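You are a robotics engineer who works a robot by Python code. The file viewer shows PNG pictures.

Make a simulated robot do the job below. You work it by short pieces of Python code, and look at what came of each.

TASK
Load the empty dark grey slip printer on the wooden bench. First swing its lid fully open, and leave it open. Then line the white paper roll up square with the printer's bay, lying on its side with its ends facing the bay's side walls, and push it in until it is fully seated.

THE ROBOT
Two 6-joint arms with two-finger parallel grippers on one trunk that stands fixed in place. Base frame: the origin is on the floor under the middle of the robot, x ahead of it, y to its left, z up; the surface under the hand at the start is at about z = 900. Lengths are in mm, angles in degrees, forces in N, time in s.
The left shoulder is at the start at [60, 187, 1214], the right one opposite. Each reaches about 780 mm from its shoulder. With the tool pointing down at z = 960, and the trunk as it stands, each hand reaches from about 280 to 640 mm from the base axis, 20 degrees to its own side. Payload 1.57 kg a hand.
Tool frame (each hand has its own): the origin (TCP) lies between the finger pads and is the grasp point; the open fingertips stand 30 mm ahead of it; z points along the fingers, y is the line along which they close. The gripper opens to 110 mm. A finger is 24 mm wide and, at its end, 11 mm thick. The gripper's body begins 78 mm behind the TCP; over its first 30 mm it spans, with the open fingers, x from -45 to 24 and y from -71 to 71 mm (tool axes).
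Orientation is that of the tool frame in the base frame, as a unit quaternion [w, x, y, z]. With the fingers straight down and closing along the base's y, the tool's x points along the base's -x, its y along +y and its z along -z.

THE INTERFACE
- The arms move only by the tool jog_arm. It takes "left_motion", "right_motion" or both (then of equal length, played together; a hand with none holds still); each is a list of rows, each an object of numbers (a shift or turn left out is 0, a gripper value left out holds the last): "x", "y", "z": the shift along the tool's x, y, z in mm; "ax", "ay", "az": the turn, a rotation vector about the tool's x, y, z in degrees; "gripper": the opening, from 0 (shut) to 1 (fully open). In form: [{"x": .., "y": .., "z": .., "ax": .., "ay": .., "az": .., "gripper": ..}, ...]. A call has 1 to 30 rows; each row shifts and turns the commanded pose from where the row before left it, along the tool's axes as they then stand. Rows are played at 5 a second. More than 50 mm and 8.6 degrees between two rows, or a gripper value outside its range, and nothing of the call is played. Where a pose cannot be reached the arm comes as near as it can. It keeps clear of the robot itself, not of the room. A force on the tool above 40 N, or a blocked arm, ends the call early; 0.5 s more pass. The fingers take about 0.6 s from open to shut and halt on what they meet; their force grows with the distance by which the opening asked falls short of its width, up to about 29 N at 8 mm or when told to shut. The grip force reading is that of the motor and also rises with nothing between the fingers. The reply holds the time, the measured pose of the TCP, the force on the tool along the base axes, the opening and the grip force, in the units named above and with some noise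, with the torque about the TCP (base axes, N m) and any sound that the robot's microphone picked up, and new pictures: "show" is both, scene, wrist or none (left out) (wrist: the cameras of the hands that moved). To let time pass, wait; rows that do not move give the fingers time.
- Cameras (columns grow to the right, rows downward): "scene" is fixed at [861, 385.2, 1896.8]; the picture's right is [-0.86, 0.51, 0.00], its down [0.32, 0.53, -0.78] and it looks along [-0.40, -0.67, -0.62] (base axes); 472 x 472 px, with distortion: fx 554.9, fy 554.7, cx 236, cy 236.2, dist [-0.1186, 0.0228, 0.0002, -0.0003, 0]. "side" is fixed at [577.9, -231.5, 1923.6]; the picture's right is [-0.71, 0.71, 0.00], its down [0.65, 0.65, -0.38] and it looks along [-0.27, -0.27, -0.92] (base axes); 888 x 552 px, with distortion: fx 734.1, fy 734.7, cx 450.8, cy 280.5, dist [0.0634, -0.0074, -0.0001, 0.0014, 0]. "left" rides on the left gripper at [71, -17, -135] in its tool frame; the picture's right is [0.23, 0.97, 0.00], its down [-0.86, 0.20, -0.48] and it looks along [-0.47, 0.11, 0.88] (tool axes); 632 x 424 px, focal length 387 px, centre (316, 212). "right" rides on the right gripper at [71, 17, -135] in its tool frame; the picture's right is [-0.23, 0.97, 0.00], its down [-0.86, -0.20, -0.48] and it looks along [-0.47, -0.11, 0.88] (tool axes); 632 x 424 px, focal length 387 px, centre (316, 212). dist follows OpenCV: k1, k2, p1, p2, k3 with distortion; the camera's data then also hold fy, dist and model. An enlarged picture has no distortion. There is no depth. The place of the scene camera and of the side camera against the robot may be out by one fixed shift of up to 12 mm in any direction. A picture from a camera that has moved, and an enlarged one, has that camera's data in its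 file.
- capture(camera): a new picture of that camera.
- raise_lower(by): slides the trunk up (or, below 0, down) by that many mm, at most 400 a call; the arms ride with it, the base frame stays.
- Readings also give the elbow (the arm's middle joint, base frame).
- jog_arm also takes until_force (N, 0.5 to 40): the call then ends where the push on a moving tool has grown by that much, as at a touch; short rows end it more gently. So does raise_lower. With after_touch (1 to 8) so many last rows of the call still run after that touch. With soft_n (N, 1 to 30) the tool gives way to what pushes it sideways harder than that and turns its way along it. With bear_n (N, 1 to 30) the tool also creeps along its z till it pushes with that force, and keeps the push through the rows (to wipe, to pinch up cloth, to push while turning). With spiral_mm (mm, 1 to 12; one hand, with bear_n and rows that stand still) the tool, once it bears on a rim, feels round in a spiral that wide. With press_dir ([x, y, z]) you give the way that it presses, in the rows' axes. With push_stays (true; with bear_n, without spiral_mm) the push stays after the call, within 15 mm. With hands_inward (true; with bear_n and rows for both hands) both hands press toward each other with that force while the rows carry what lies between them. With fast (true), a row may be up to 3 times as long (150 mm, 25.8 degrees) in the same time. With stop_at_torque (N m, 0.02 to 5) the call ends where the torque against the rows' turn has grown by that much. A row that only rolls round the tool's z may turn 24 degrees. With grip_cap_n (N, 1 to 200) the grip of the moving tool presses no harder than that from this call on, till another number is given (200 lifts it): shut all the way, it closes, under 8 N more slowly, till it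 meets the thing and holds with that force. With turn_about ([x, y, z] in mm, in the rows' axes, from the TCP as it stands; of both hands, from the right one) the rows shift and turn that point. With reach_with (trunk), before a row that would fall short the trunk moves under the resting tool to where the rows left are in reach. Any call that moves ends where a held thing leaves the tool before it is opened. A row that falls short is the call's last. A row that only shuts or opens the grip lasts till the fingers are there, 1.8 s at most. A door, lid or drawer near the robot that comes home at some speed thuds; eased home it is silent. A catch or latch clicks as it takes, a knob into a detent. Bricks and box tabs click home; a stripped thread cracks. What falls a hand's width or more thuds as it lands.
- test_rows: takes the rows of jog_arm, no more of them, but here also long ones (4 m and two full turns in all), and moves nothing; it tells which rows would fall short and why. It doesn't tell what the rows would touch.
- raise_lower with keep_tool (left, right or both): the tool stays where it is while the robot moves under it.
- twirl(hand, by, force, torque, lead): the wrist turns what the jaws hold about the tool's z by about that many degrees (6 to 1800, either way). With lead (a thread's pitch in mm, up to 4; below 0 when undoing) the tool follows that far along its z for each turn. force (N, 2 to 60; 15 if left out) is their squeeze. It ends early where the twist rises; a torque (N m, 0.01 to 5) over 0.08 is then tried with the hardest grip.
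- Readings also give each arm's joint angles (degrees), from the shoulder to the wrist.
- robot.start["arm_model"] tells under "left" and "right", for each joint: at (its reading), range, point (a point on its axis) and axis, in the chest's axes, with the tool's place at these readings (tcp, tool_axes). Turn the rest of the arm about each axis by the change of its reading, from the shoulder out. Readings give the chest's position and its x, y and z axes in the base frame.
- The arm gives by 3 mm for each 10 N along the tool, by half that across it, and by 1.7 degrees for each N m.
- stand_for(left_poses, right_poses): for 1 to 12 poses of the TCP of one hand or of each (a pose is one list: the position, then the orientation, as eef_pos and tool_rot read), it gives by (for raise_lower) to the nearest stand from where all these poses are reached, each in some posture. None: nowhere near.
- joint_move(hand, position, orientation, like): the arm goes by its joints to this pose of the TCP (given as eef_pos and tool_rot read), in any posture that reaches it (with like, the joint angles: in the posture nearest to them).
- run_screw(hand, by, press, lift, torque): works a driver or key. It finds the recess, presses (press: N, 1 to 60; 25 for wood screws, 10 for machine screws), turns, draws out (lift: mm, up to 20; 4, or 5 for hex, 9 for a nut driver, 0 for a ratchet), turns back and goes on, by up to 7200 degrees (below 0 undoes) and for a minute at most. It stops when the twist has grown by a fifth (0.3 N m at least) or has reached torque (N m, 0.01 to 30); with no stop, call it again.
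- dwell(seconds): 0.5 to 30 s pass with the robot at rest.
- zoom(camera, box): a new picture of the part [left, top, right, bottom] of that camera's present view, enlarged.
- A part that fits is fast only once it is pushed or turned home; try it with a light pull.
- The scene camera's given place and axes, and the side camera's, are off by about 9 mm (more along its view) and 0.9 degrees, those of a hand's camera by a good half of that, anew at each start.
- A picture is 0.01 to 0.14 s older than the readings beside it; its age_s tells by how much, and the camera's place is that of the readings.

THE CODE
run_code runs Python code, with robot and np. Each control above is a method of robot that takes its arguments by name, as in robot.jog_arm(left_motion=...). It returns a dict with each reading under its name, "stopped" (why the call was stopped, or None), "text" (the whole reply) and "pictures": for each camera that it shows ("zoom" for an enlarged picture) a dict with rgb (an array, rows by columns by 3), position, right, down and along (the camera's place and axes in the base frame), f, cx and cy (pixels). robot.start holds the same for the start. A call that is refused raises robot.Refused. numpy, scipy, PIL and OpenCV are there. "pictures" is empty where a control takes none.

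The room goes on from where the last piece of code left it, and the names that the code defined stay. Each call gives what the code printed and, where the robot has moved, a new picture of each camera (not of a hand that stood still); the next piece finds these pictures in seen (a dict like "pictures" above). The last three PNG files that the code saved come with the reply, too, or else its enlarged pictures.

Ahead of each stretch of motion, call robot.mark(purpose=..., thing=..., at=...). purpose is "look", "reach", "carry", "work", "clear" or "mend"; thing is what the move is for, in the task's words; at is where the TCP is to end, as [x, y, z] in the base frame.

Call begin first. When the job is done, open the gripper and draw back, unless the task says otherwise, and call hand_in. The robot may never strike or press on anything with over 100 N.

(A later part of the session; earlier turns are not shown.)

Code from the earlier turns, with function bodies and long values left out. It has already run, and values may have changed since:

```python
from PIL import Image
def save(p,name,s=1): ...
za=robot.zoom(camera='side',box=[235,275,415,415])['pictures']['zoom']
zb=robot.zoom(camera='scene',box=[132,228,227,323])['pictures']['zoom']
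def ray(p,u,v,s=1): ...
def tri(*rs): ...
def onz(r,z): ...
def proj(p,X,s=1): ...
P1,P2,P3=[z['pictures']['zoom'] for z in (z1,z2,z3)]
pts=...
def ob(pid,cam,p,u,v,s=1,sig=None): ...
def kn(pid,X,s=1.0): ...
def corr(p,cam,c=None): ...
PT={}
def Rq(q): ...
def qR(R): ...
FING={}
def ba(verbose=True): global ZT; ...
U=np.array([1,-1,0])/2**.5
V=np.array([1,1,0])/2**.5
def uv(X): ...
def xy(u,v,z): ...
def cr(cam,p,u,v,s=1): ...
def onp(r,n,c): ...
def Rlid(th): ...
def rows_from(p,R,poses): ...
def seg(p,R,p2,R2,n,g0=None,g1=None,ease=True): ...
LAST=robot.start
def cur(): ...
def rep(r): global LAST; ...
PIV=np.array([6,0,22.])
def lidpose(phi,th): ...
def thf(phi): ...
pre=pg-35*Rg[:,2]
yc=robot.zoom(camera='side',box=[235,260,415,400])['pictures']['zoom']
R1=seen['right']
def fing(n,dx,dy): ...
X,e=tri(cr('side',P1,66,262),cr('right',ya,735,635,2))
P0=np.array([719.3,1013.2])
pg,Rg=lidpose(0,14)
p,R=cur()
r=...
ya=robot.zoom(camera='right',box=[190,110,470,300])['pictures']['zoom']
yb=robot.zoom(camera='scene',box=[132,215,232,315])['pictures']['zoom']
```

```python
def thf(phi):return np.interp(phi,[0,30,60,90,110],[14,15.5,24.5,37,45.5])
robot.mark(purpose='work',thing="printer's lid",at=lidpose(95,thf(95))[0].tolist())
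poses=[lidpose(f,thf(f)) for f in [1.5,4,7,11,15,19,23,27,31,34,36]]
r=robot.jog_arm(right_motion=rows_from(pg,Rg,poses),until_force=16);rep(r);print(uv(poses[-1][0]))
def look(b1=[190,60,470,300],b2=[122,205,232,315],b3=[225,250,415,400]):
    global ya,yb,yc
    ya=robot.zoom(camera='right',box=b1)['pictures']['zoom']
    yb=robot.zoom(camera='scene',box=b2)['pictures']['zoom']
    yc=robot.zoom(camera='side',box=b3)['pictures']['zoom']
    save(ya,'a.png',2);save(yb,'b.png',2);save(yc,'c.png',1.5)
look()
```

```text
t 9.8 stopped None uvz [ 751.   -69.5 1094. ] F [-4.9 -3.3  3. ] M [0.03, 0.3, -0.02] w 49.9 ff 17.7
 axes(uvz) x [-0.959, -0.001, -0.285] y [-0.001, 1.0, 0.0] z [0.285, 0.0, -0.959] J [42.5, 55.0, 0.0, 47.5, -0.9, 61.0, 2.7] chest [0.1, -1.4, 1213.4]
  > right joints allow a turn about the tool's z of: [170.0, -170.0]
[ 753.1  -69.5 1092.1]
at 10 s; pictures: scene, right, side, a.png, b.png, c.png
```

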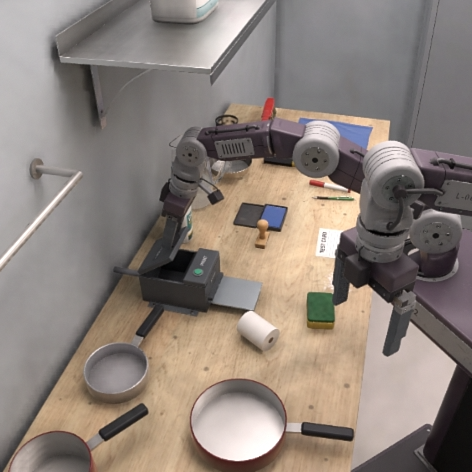

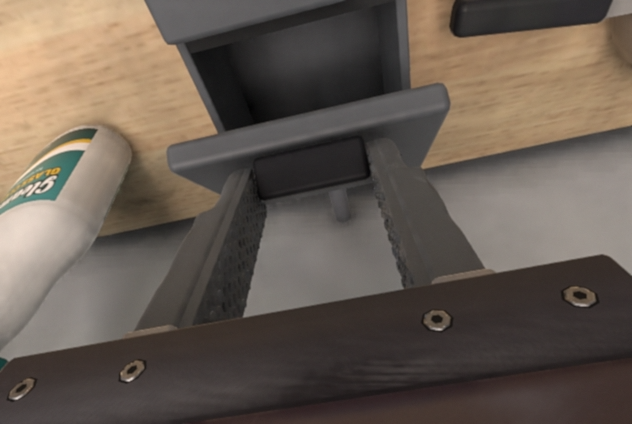

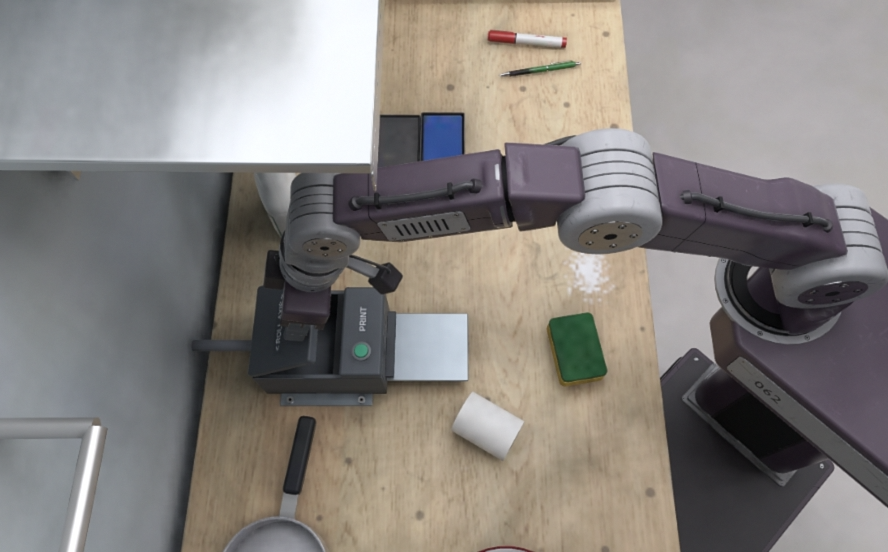

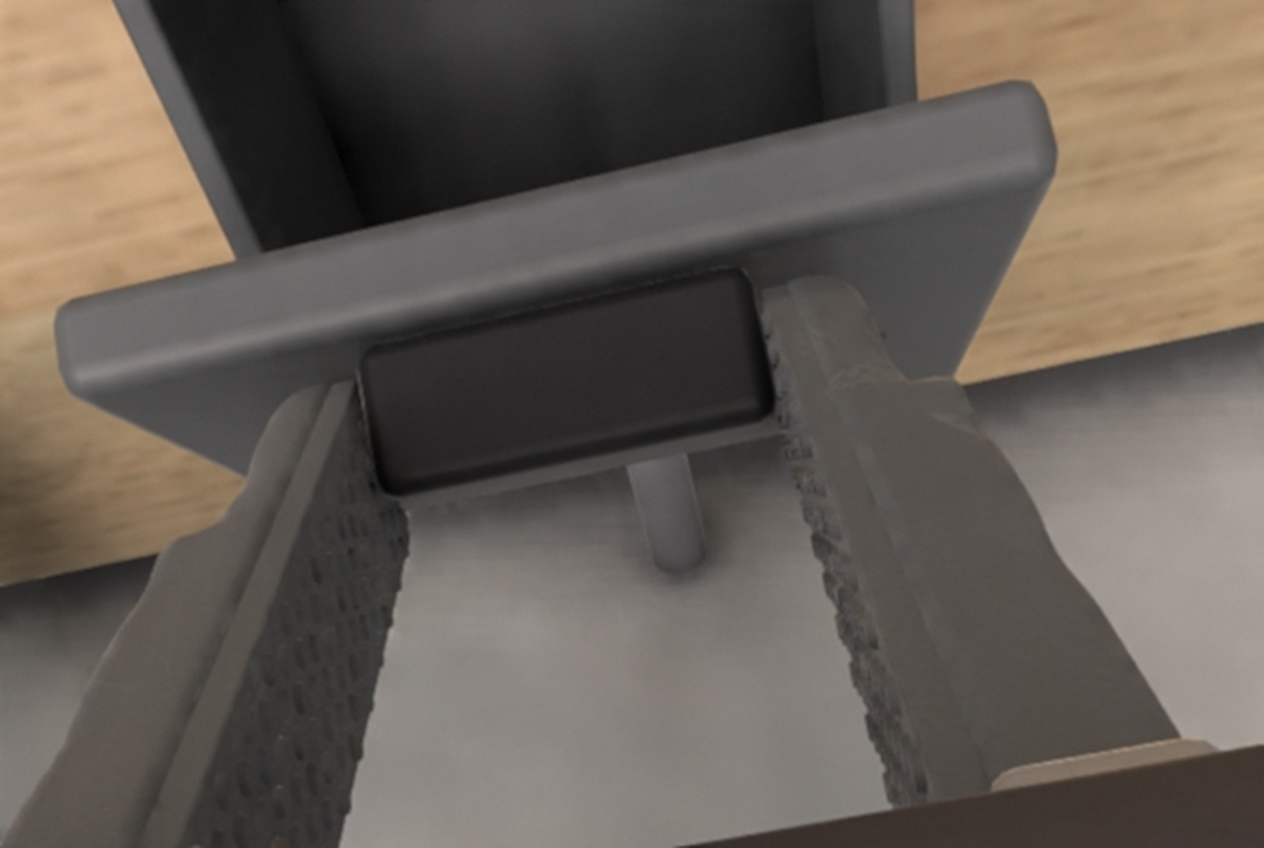

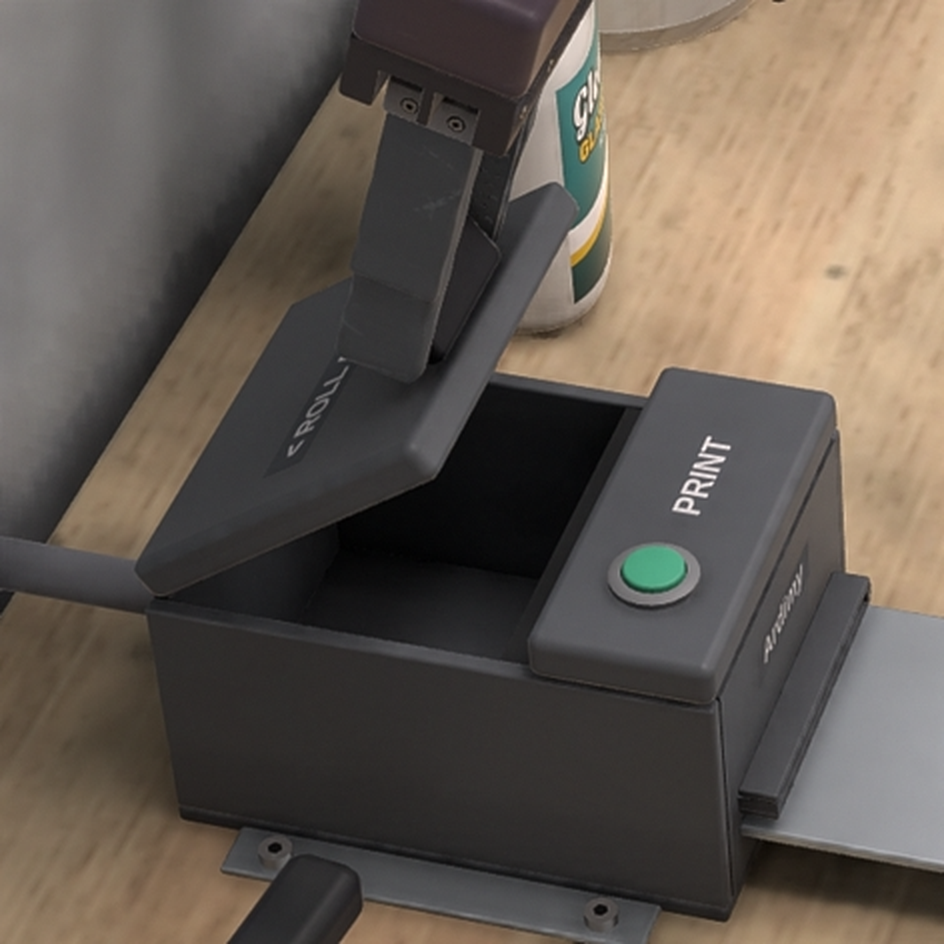

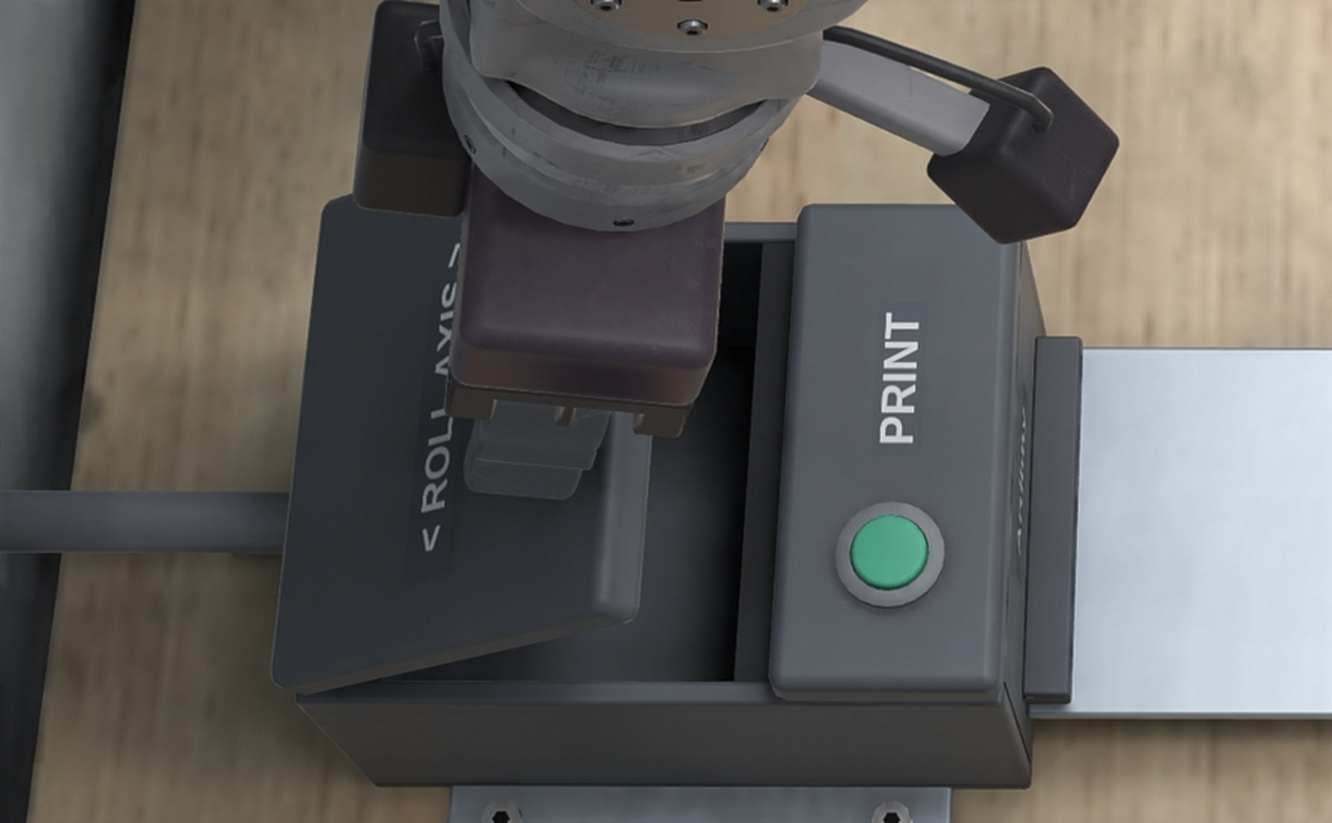

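```python
print('arrN',uv(onp(cr('scene',yb,289,458,2),V,-31.1)),uv(onp(cr('side',yc,428,551,1.5),V,-31.1)))
for k,a in (('rear bottom',(157,597)),('front bottom',(437,477)),('rear top',(136,570)),('body corner',(147,610))):print(k,uv(onp(cr('scene',yb,*a,2),V,-8)))
for k,a,v in (('h top far',(388,492),-94.5),('h top near',(772,410),-44.5),('lid bot near',(1030,82),-8),('lid bot far',(57,305),-131),('lid top near',(1055,168),-8),('lid top far',(68,390),-131)):print(k,uv(onp(cr('right',ya,*a,2),V,v)))
p,R=cur();print('pivot',uv(p+R@PIV))
def lidpt(q,phi,H):
    f=np.radians(phi);d=np.array(q)-H
    return H+[d[0]*np.cos(f)+d[1]*np.sin(f),-d[0]*np.sin(f)+d[1]*np.cos(f)]
H=np.array([825.2,986])
for phi in (34,35,36):print(phi,lidpt([770.9,999.5],phi,H),lidpt([711.5,987],phi,H),lidpt([715.3,1019.5],phi,H),lidpt(P0,phi,H))
```

```text
arrN [ 786.   -31.1 1029.5] [ 785.9  -31.1 1030.9]
rear bottom [821.3  -8.  989.1]
front bottom [ 731.2   -8.  1053.9]
rear top [826.5  -8.  998.3]
body corner [825.1  -8.  983.2]
h top far [ 756.4  -94.5 1075.2]
h top near [ 780.   -44.5 1047.9]
lid bot near [ 735.8   -8.  1049.8]
lid bot far [ 732.6 -131.  1054.3]
lid top near [ 741.7   -8.  1060. ]
lid top far [ 739.3 -131.  1063.3]
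pivot [ 751.5  -69.5 1071.2]
34 [ 787.7 1027.6] [ 731.5 1050.4] [ 752.8 1075.2] [ 752.6 1067.8]
35 [ 788.5 1028.2] [ 732.6 1052. ] [ 754.4 1076.5] [ 754.1 1069. ]
36 [ 789.2 1028.8] [ 733.8 1053.6] [ 756.  1077.7] [ 755.5 1070.3]
at 10 s; pictures: none, as the robot has not moved
```

```python
CMD=poses[-1]
HIN=np.array([826.5,991.]);VC=-69.8
poses=[lidpose(f,thf(f)) for f in [37,41,45,49,53,57,61,65,69,72,74]]
r=robot.jog_arm(right_motion=rows_from(*CMD,poses),until_force=16);rep(r);print(uv(poses[-1][0]));CMD=poses[-1]
look(b2=[112,195,232,315])
```

```text
t 13.2 stopped None uvz [ 811.5  -70.  1122.9] F [-0.5 -2.5 -0.3] M [0.35, 0.13, 0.08] w 49.9 ff 17.8
 axes(uvz) x [-0.867, -0.002, -0.499] y [-0.001, 1.0, -0.003] z [0.499, -0.002, -0.867] J [42.6, 58.1, 0.0, 39.7, -1.6, 52.3, 3.0] chest [0.8, -2.4, 1213.1]
  > right joints allow a turn about the tool's z of: [170.0, -170.0]
[ 812.4  -69.8 1122.2]
at 13 s; pictures: scene, right, side, a.png, b.png, c.png
```

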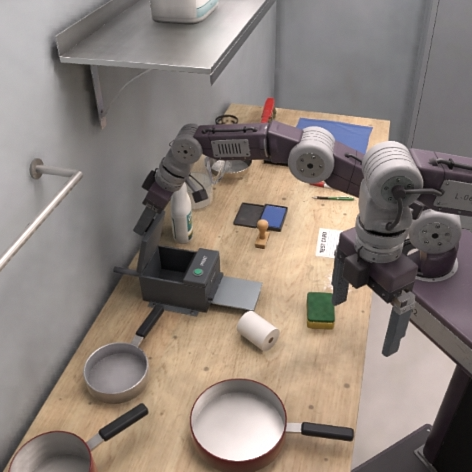

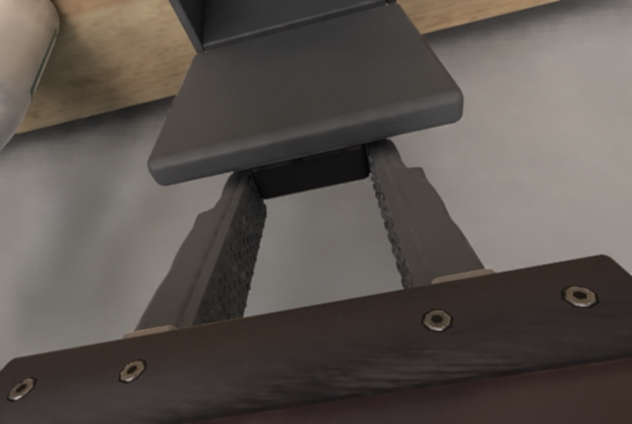

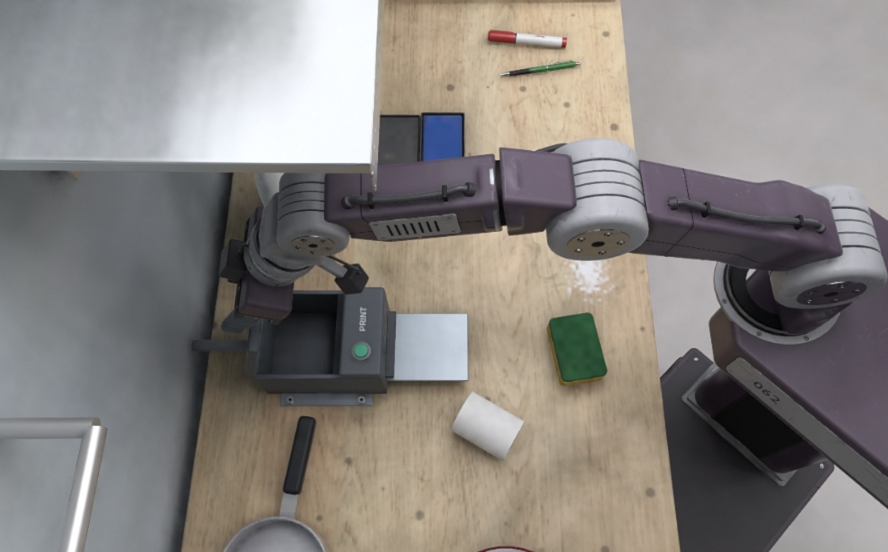

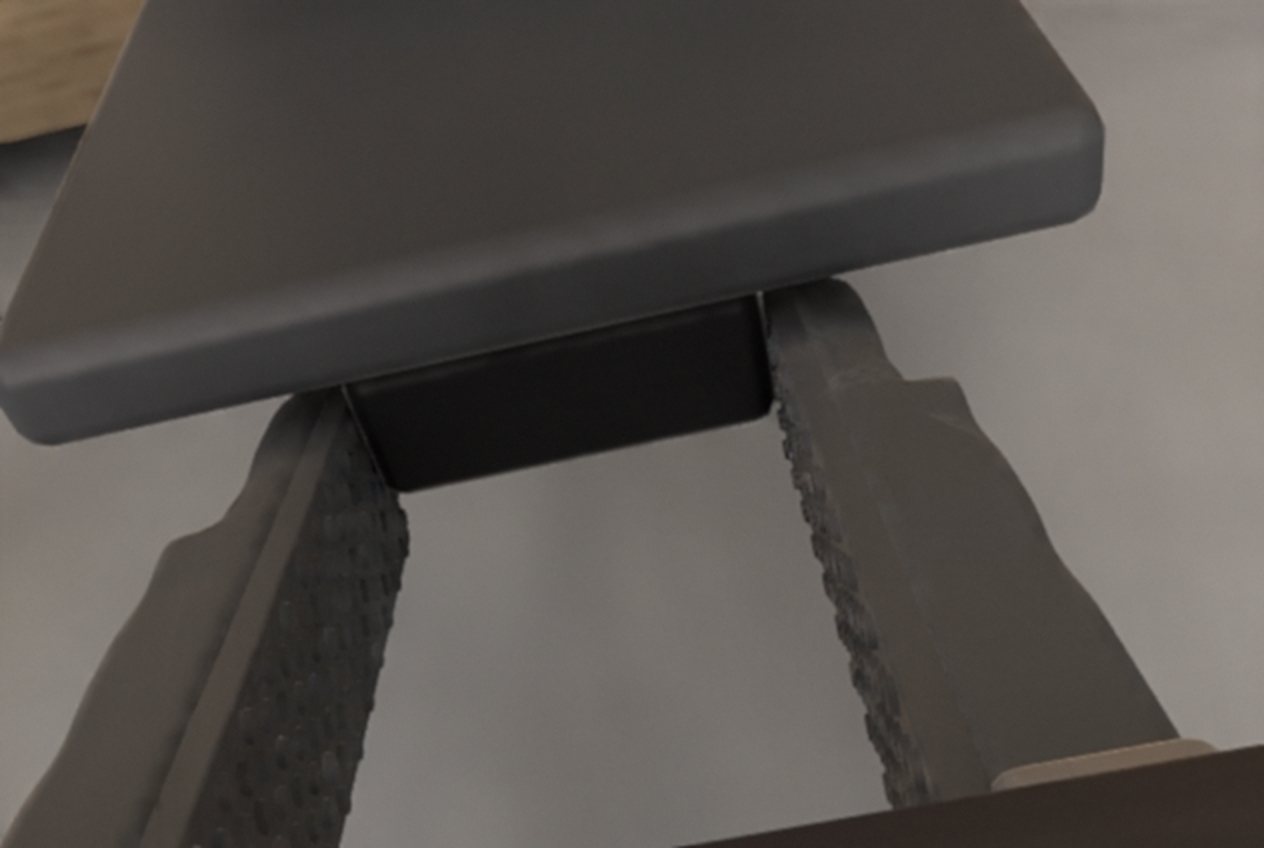

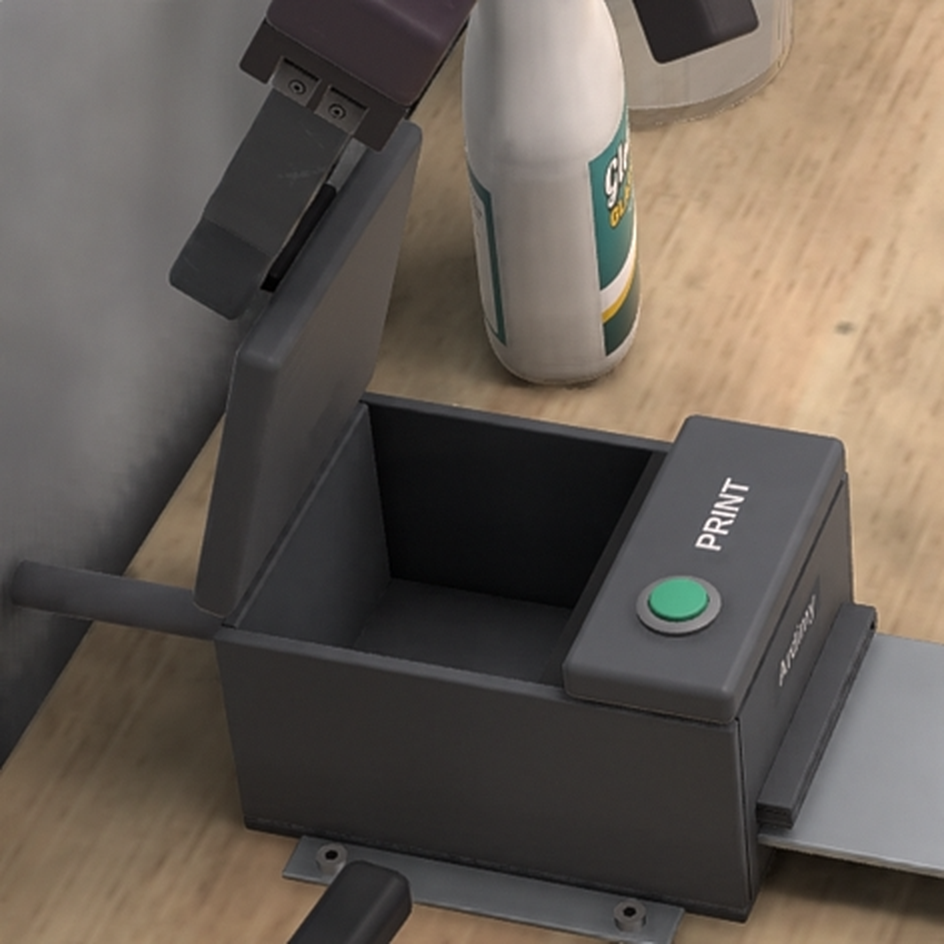

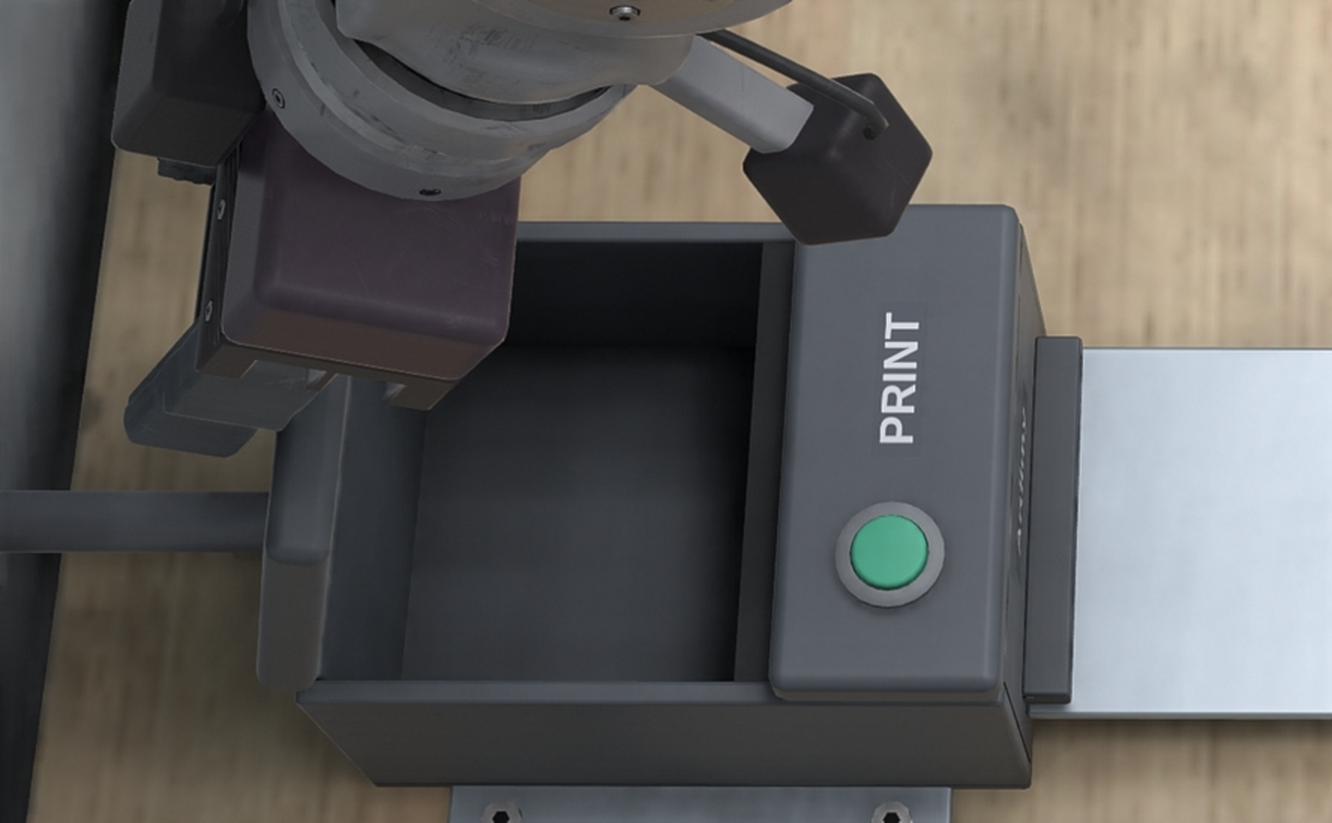

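```python
for k,a,v in (('h top far',(397,492),-94.5),('lid bot near',(1100,112),-8),('lid bot far',(-5,368),-131),('lid top near',(1100,218),-8),('lid top far',(30,448),-131)):
    X=onp(cr('right',ya,*a,2),V,v);p,R=cur();print(k,uv(X),R.T@(X-p))
for phi in (72,74,76):print(phi,lidpt([711.5,987],phi,HIN),lidpt([711.5,999.5],phi,HIN),lidpt([715.3,1019.5],phi,HIN))
for k,a in (('rear bottom',(234,618)),('rear top',(193,606)),('front bottom',(278,371)),('front top',(238,358))):print(k,uv(onp(cr('scene',yb,*a,2),V,-8)))
for k,a in (('in far front',(763,242)),('in near front',(734,681)),('in near rear',(322,681)),('out near rear',(297,702)),('out far',(763,223))):print(k,uv(onz(cr('side',yc,*a,1.5),985)))
print('floor far rear',uv(onp(cr('scene',yb,391,577,2),V,-126.5)),'floor far',uv(onp(cr('side',yc,600,346,1.5),V,-126.5)),'floor rear',uv(onp(cr('side',yc,404,670,1.5),U,820.5)))
g=lambda p,n,s:Image.fromarray((255*np.clip(p['rgb']/110.,0,1)**0.7).astype('uint8')).resize((int(p['rgb'].shape[1]*s),int(p['rgb'].shape[0]*s)),Image.LANCZOS).save(n)
g(yb,'b.png',2);g(yc,'c.png',1.5)
print(robot.test_rows(right_motion=rows_from(*CMD,[lidpose(f,t) for f,t in ((80,31.5),(85,33),(90,35),(95,37),(100,39),(105,41),(110,43),(115,45),(120,47))]))['text'])
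```

```text
h top far [ 825.2  -94.5 1102.7] [ -1.7 -24.4  24.4]
lid bot near [ 794.1   -8.  1095.7] [28.5 62.1 14.8]
lid bot far [ 793.  -131.  1097.6] [ 28.8 -60.9  12.9]
lid top near [ 805.3   -8.  1100.2] [16.6 62.1 16.5]
lid top far [ 801.4 -131.  1102.9] [ 18.9 -60.9  12.4]
72 [ 787.2 1099.1] [ 799. 1103.] [ 819.2 1105.6]
74 [ 791.  1100.4] [ 803.  1103.9] [ 823.2 1105.7]
76 [ 794.8 1101.6] [ 806.9 1104.6] [ 827.3 1105.8]
rear bottom [817.3  -8.  993.2]
rear top [830.7  -8.  995.2]
front bottom [ 790.2   -8.  1097.4]
front top [ 802.5   -8.  1099.8]
in far front [ 720.7 -126.   985. ]
in near front [720.7 -13.  985. ]
in near rear [819.3 -12.6 985. ]
out near rear [824.7  -7.4 985. ]
out far [ 721.  -131.1  985. ]
floor far rear [ 820.2 -126.5  906. ] floor far [ 775.1 -126.5  906.4] floor rear [820.5 -38.4 900.8]
every row is in reach
at 13 s; pictures: scene, side, b.png, c.png
```

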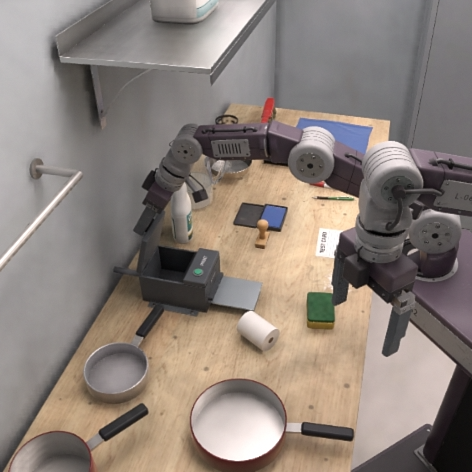

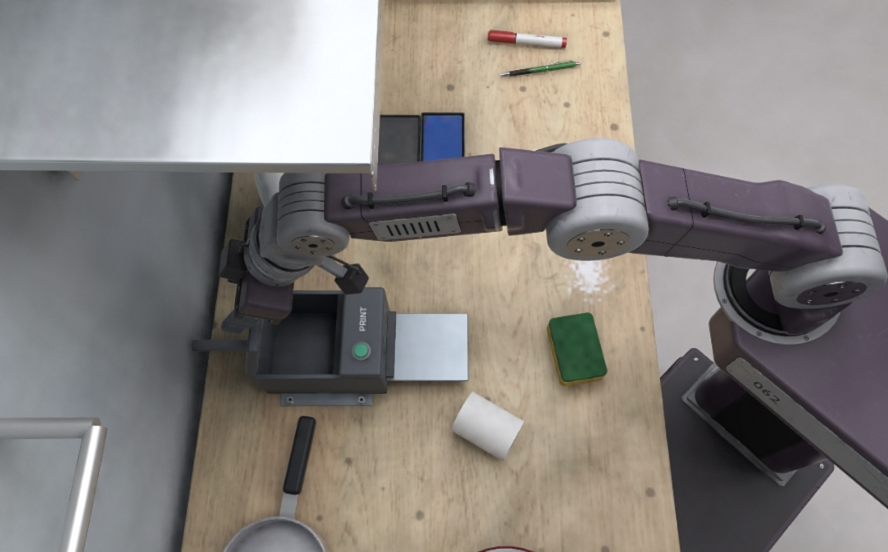

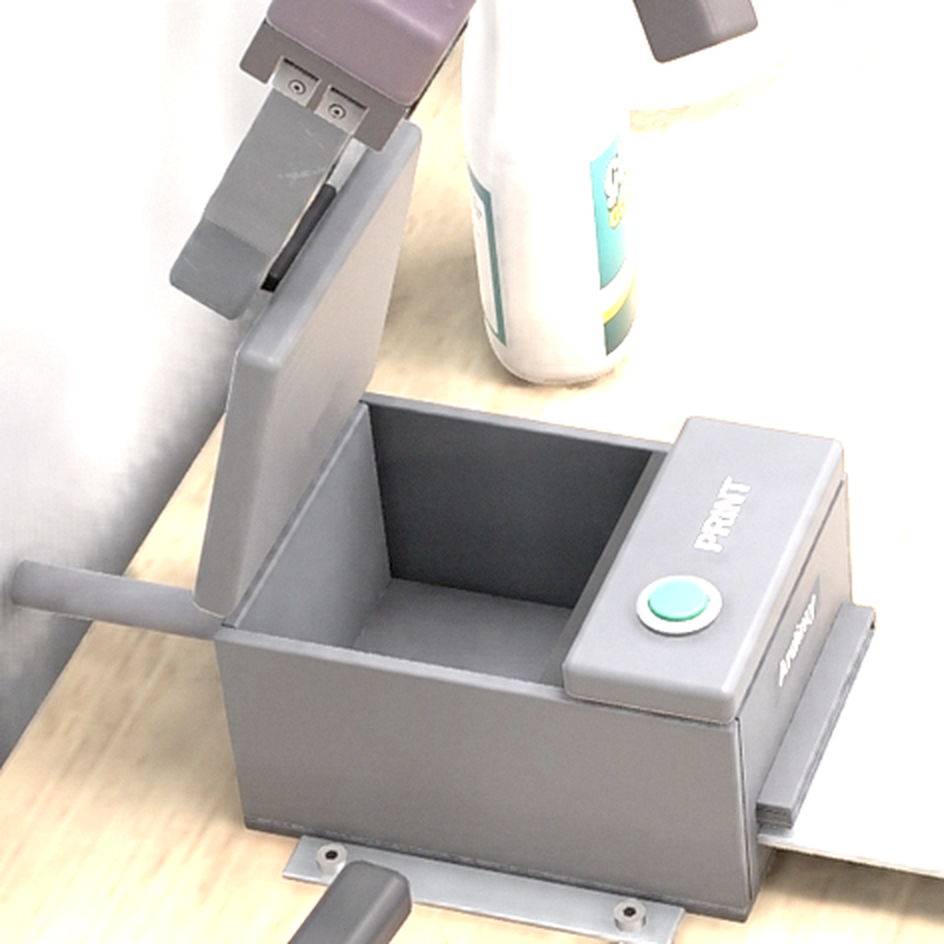

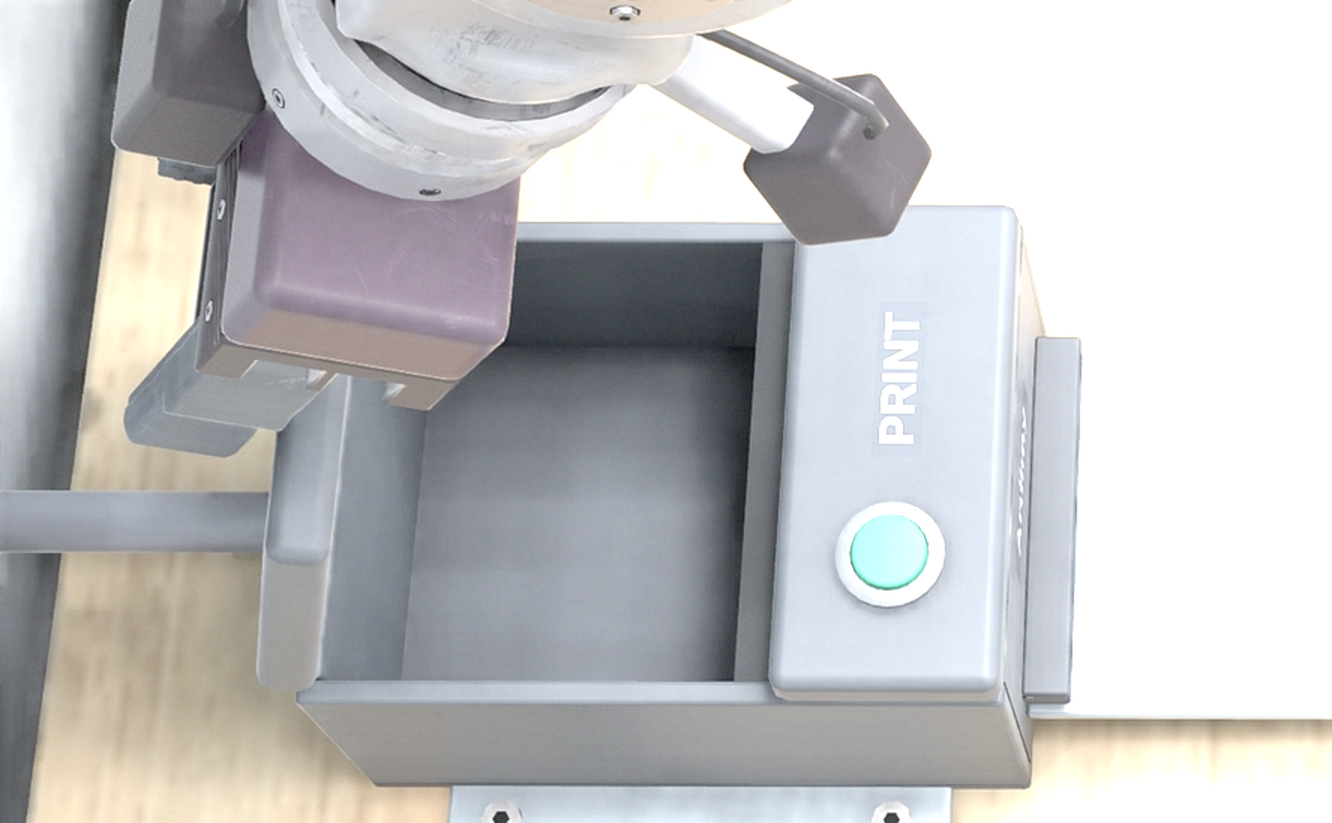

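```python
def th2(phi):return np.interp(phi,[74,80,85,90,95,100,105,110,115,120],[30.3,31.5,33,35,37,39,41,43,45,47])
C0=np.array([712.5,999.5])
pa,Ra=lidpose(95,37);c=lidpt(C0,95,HIN);PIV2=Ra.T@(xy(c[0],VC,c[1])-pa);print(PIV2)
def lidpose2(phi):
    if phi<=95:return lidpose(phi,th2(phi))
    c=lidpt(C0,phi,HIN);R=Rlid(th2(phi));return xy(c[0],VC,c[1])-R@PIV2,R
VC=-70.1
fs=[77,80,83,86,89,92,95,97,99,101,103,105,107,109,111,112]
poses=[lidpose2(f) for f in fs]
r=robot.jog_arm(right_motion=rows_from(*CMD,poses),until_force=5,grip_cap_n=10);rep(r)
for f,q in zip(fs,poses):print(f,uv(q[0]))
look(b1=[130,20,490,270],b2=[102,195,222,315],b3=[175,250,375,400])
```

```text
[11.6 -0.   7.8]
t 16.0 stopped stopped in row 11 (right hand): the force on the tool changed by as much as was asked; the commanded pose now lies on the row's line, as far along as the tool got uvz [ 857.2  -70.6 1117. ] F [-2.  -0.8 -2. ] M [0.04, 0.01, 0.08] w 49.8 ff 9.0
 axes(uvz) x [-0.779, -0.0, -0.627] y [0.001, 1.0, -0.001] z [0.627, -0.002, -0.779] J [42.7, 65.2, 0.0, 31.4, -2.2, 44.3, 3.2] chest [1.3, -2.4, 1213.1]
  > right joints allow a turn about the tool's z of: [170.0, -170.0]
  > stopped in row 11 (right hand): the force on the tool changed by as much as was asked; the commanded pose now lies on the row's line, as far along as the tool got
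77 [ 817.9  -70.1 1122.4]
80 [ 823.4  -70.1 1122.3]
83 [ 828.7  -70.1 1121.9]
86 [ 834.1  -70.1 1121.2]
89 [ 839.3  -70.1 1120.1]
92 [ 844.4  -70.1 1118.7]
95 [ 849.5  -70.1 1117. ]
97 [ 853.3  -70.1 1116.4]
99 [ 857.   -70.1 1115.6]
101 [ 860.6  -70.1 1114.7]
103 [ 864.3  -70.1 1113.6]
105 [ 867.9  -70.1 1112.4]
107 [ 871.4  -70.1 1111.1]
109 [ 874.9  -70.1 1109.6]
111 [ 878.4  -70.1 1108. ]
112 [ 880.1  -70.1 1107.2]
at 16 s; pictures: scene, right, side, a.png, b.png, c.png
```

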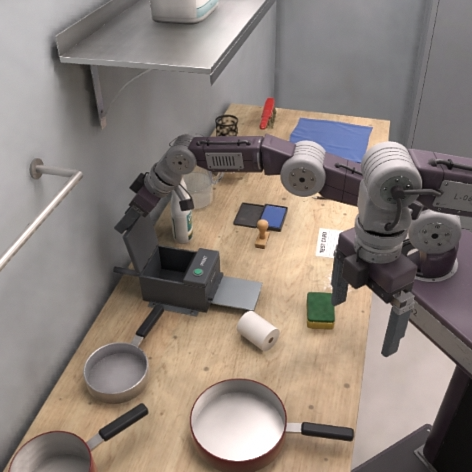

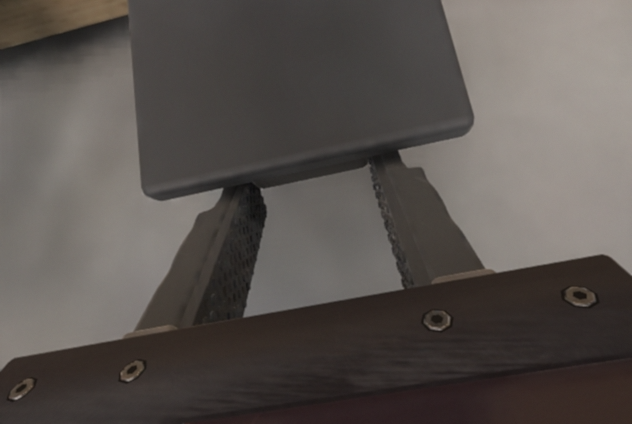

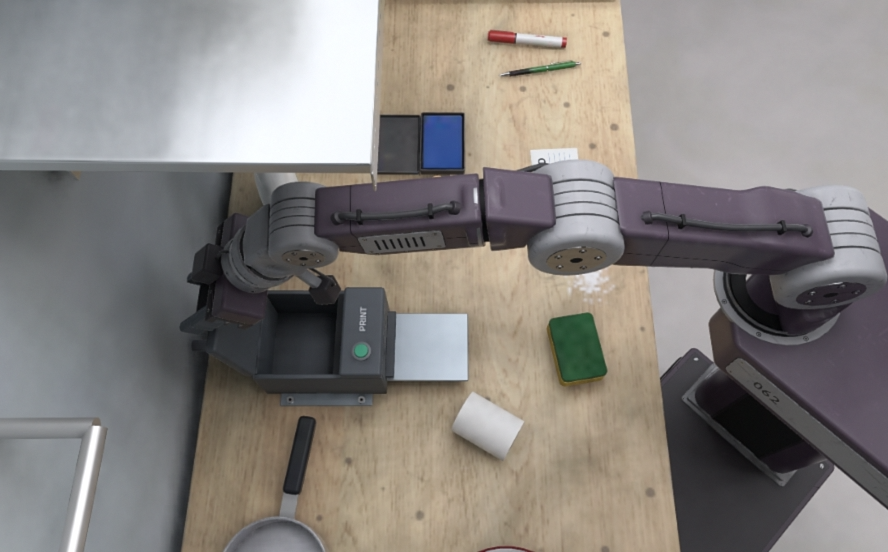

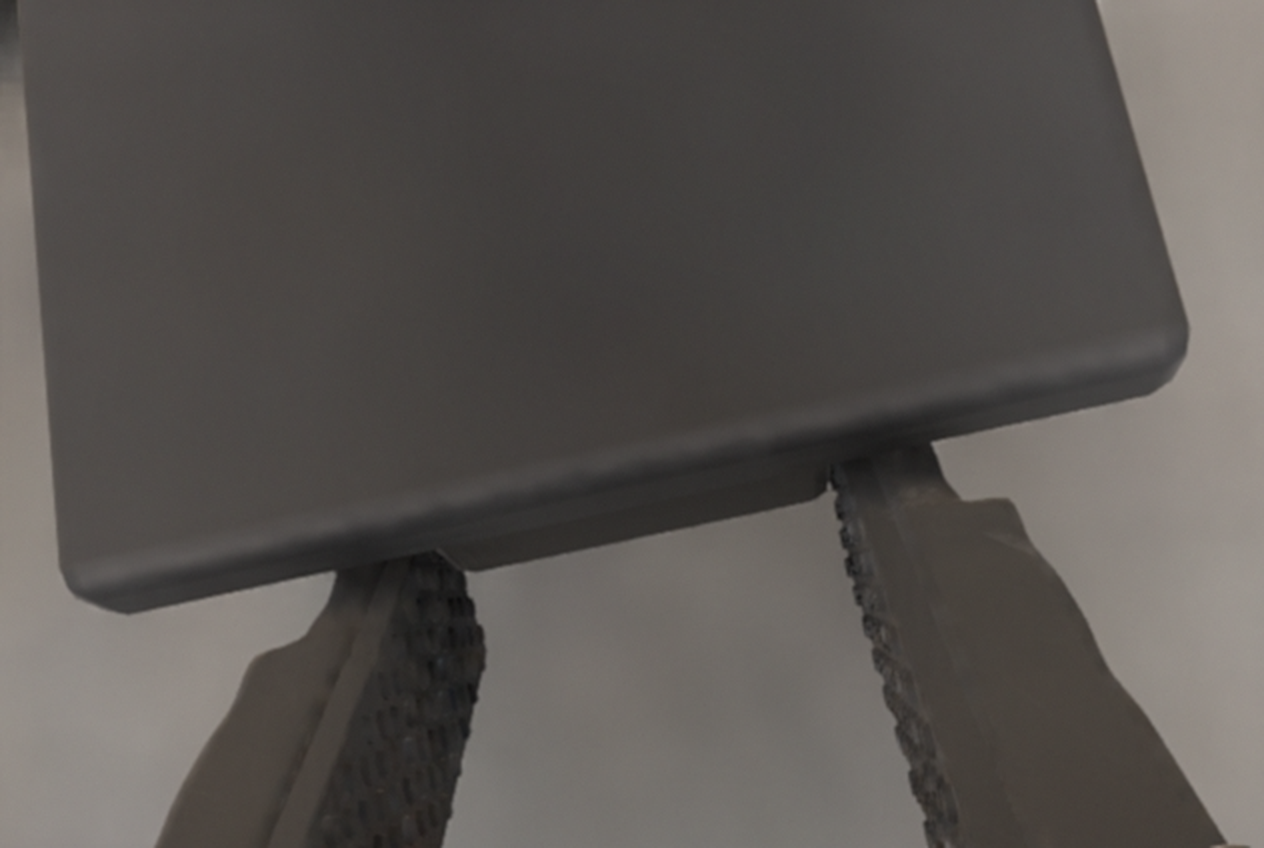

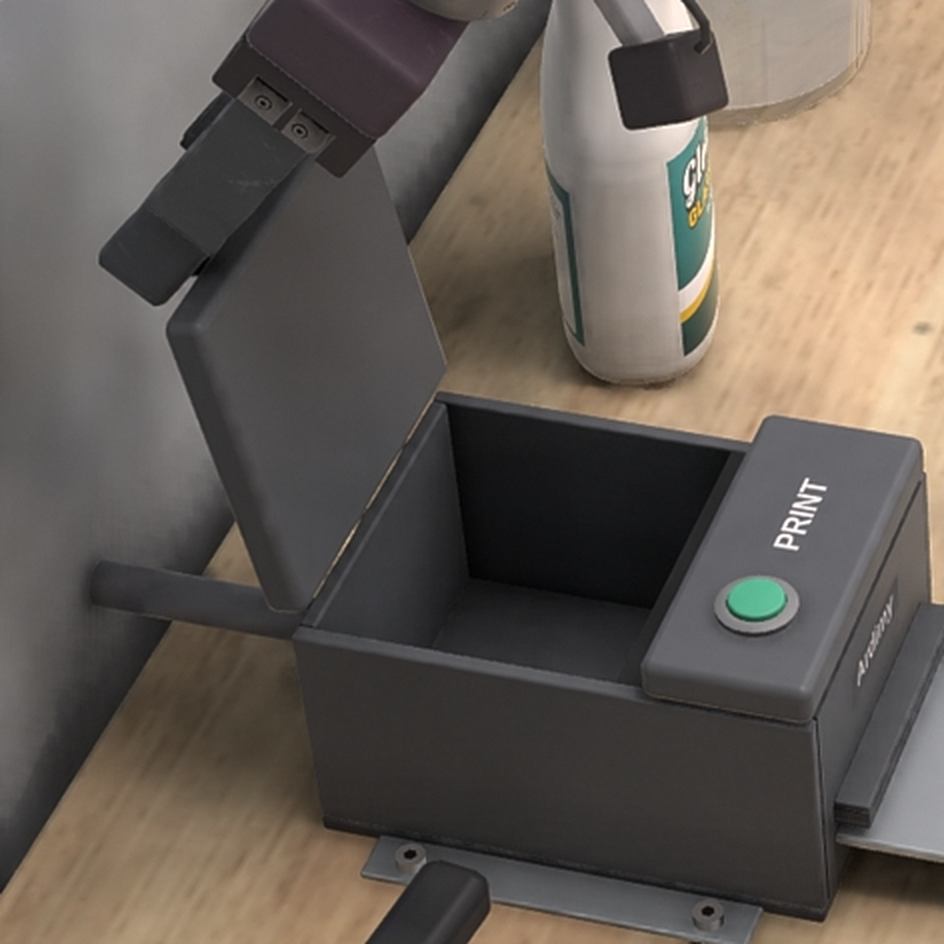

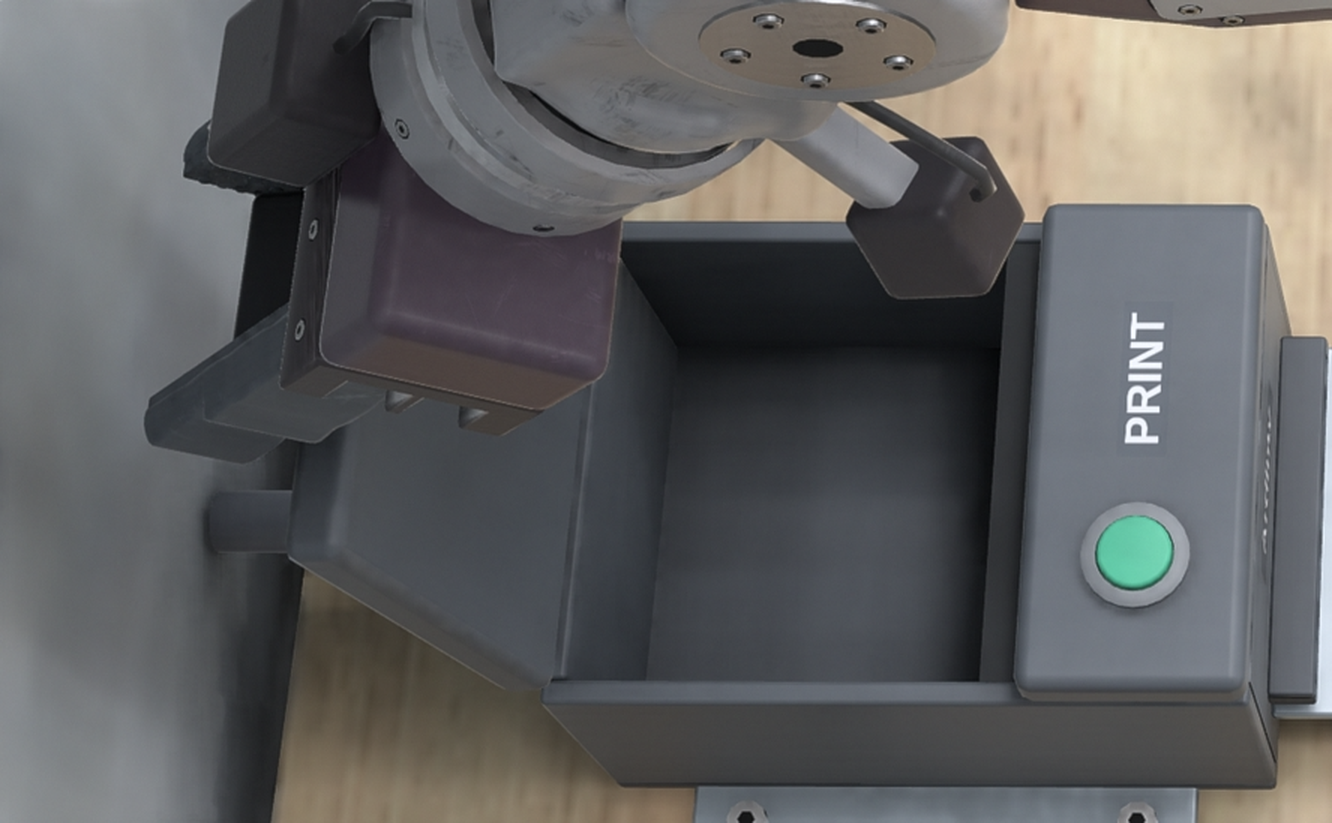

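```python
def ang(X):
    q=uv(X);return q,round(float(np.degrees(np.arctan2(q[2]-HIN[1],-(q[0]-HIN[0])))-4.3),1)
print(ang(onp(cr('scene',yb,166,326,2),V,-8)),ang(onp(cr('side',yc,288,556,1.5),V,-8)))
p,R=cur();t=xy(0.93,0,-0.37)
poses=[(p+t*s,R) for s in (1.5,3,4.5,6,7.5,9)]
r=robot.jog_arm(right_motion=rows_from(p,R,poses),until_force=5);rep(r)
look(b1=[130,20,490,270],b2=[102,195,222,315],b3=[175,250,375,400])
```

```text
(array([ 850.1,   -8. , 1102.4]), 97.6) (array([ 850.2,   -8. , 1102.2]), 97.8)
t 17.2 stopped stopped in row 4 (right hand): the force on the tool changed by as much as was asked; the commanded pose now lies on the row's line, as far along as the tool got uvz [ 857.4  -70.5 1117. ] F [-2.8  0.6 -0.2] M [-0.0, 0.08, 0.01] w 49.8 ff 9.0
 axes(uvz) x [-0.777, -0.004, -0.63] y [-0.002, 1.0, -0.004] z [0.63, -0.001, -0.777] J [42.7, 65.8, 0.0, 30.3, -2.3, 44.8, 3.2] chest [0.3, -1.3, 1213.6]
  > right joints allow a turn about the tool's z of: [170.0, -170.0]
  > stopped in row 4 (right hand): the force on the tool changed by as much as was asked; the commanded pose now lies on the row's line, as far along as the tool got
at 17 s; pictures: scene, side, a.png, b.png, c.png
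```

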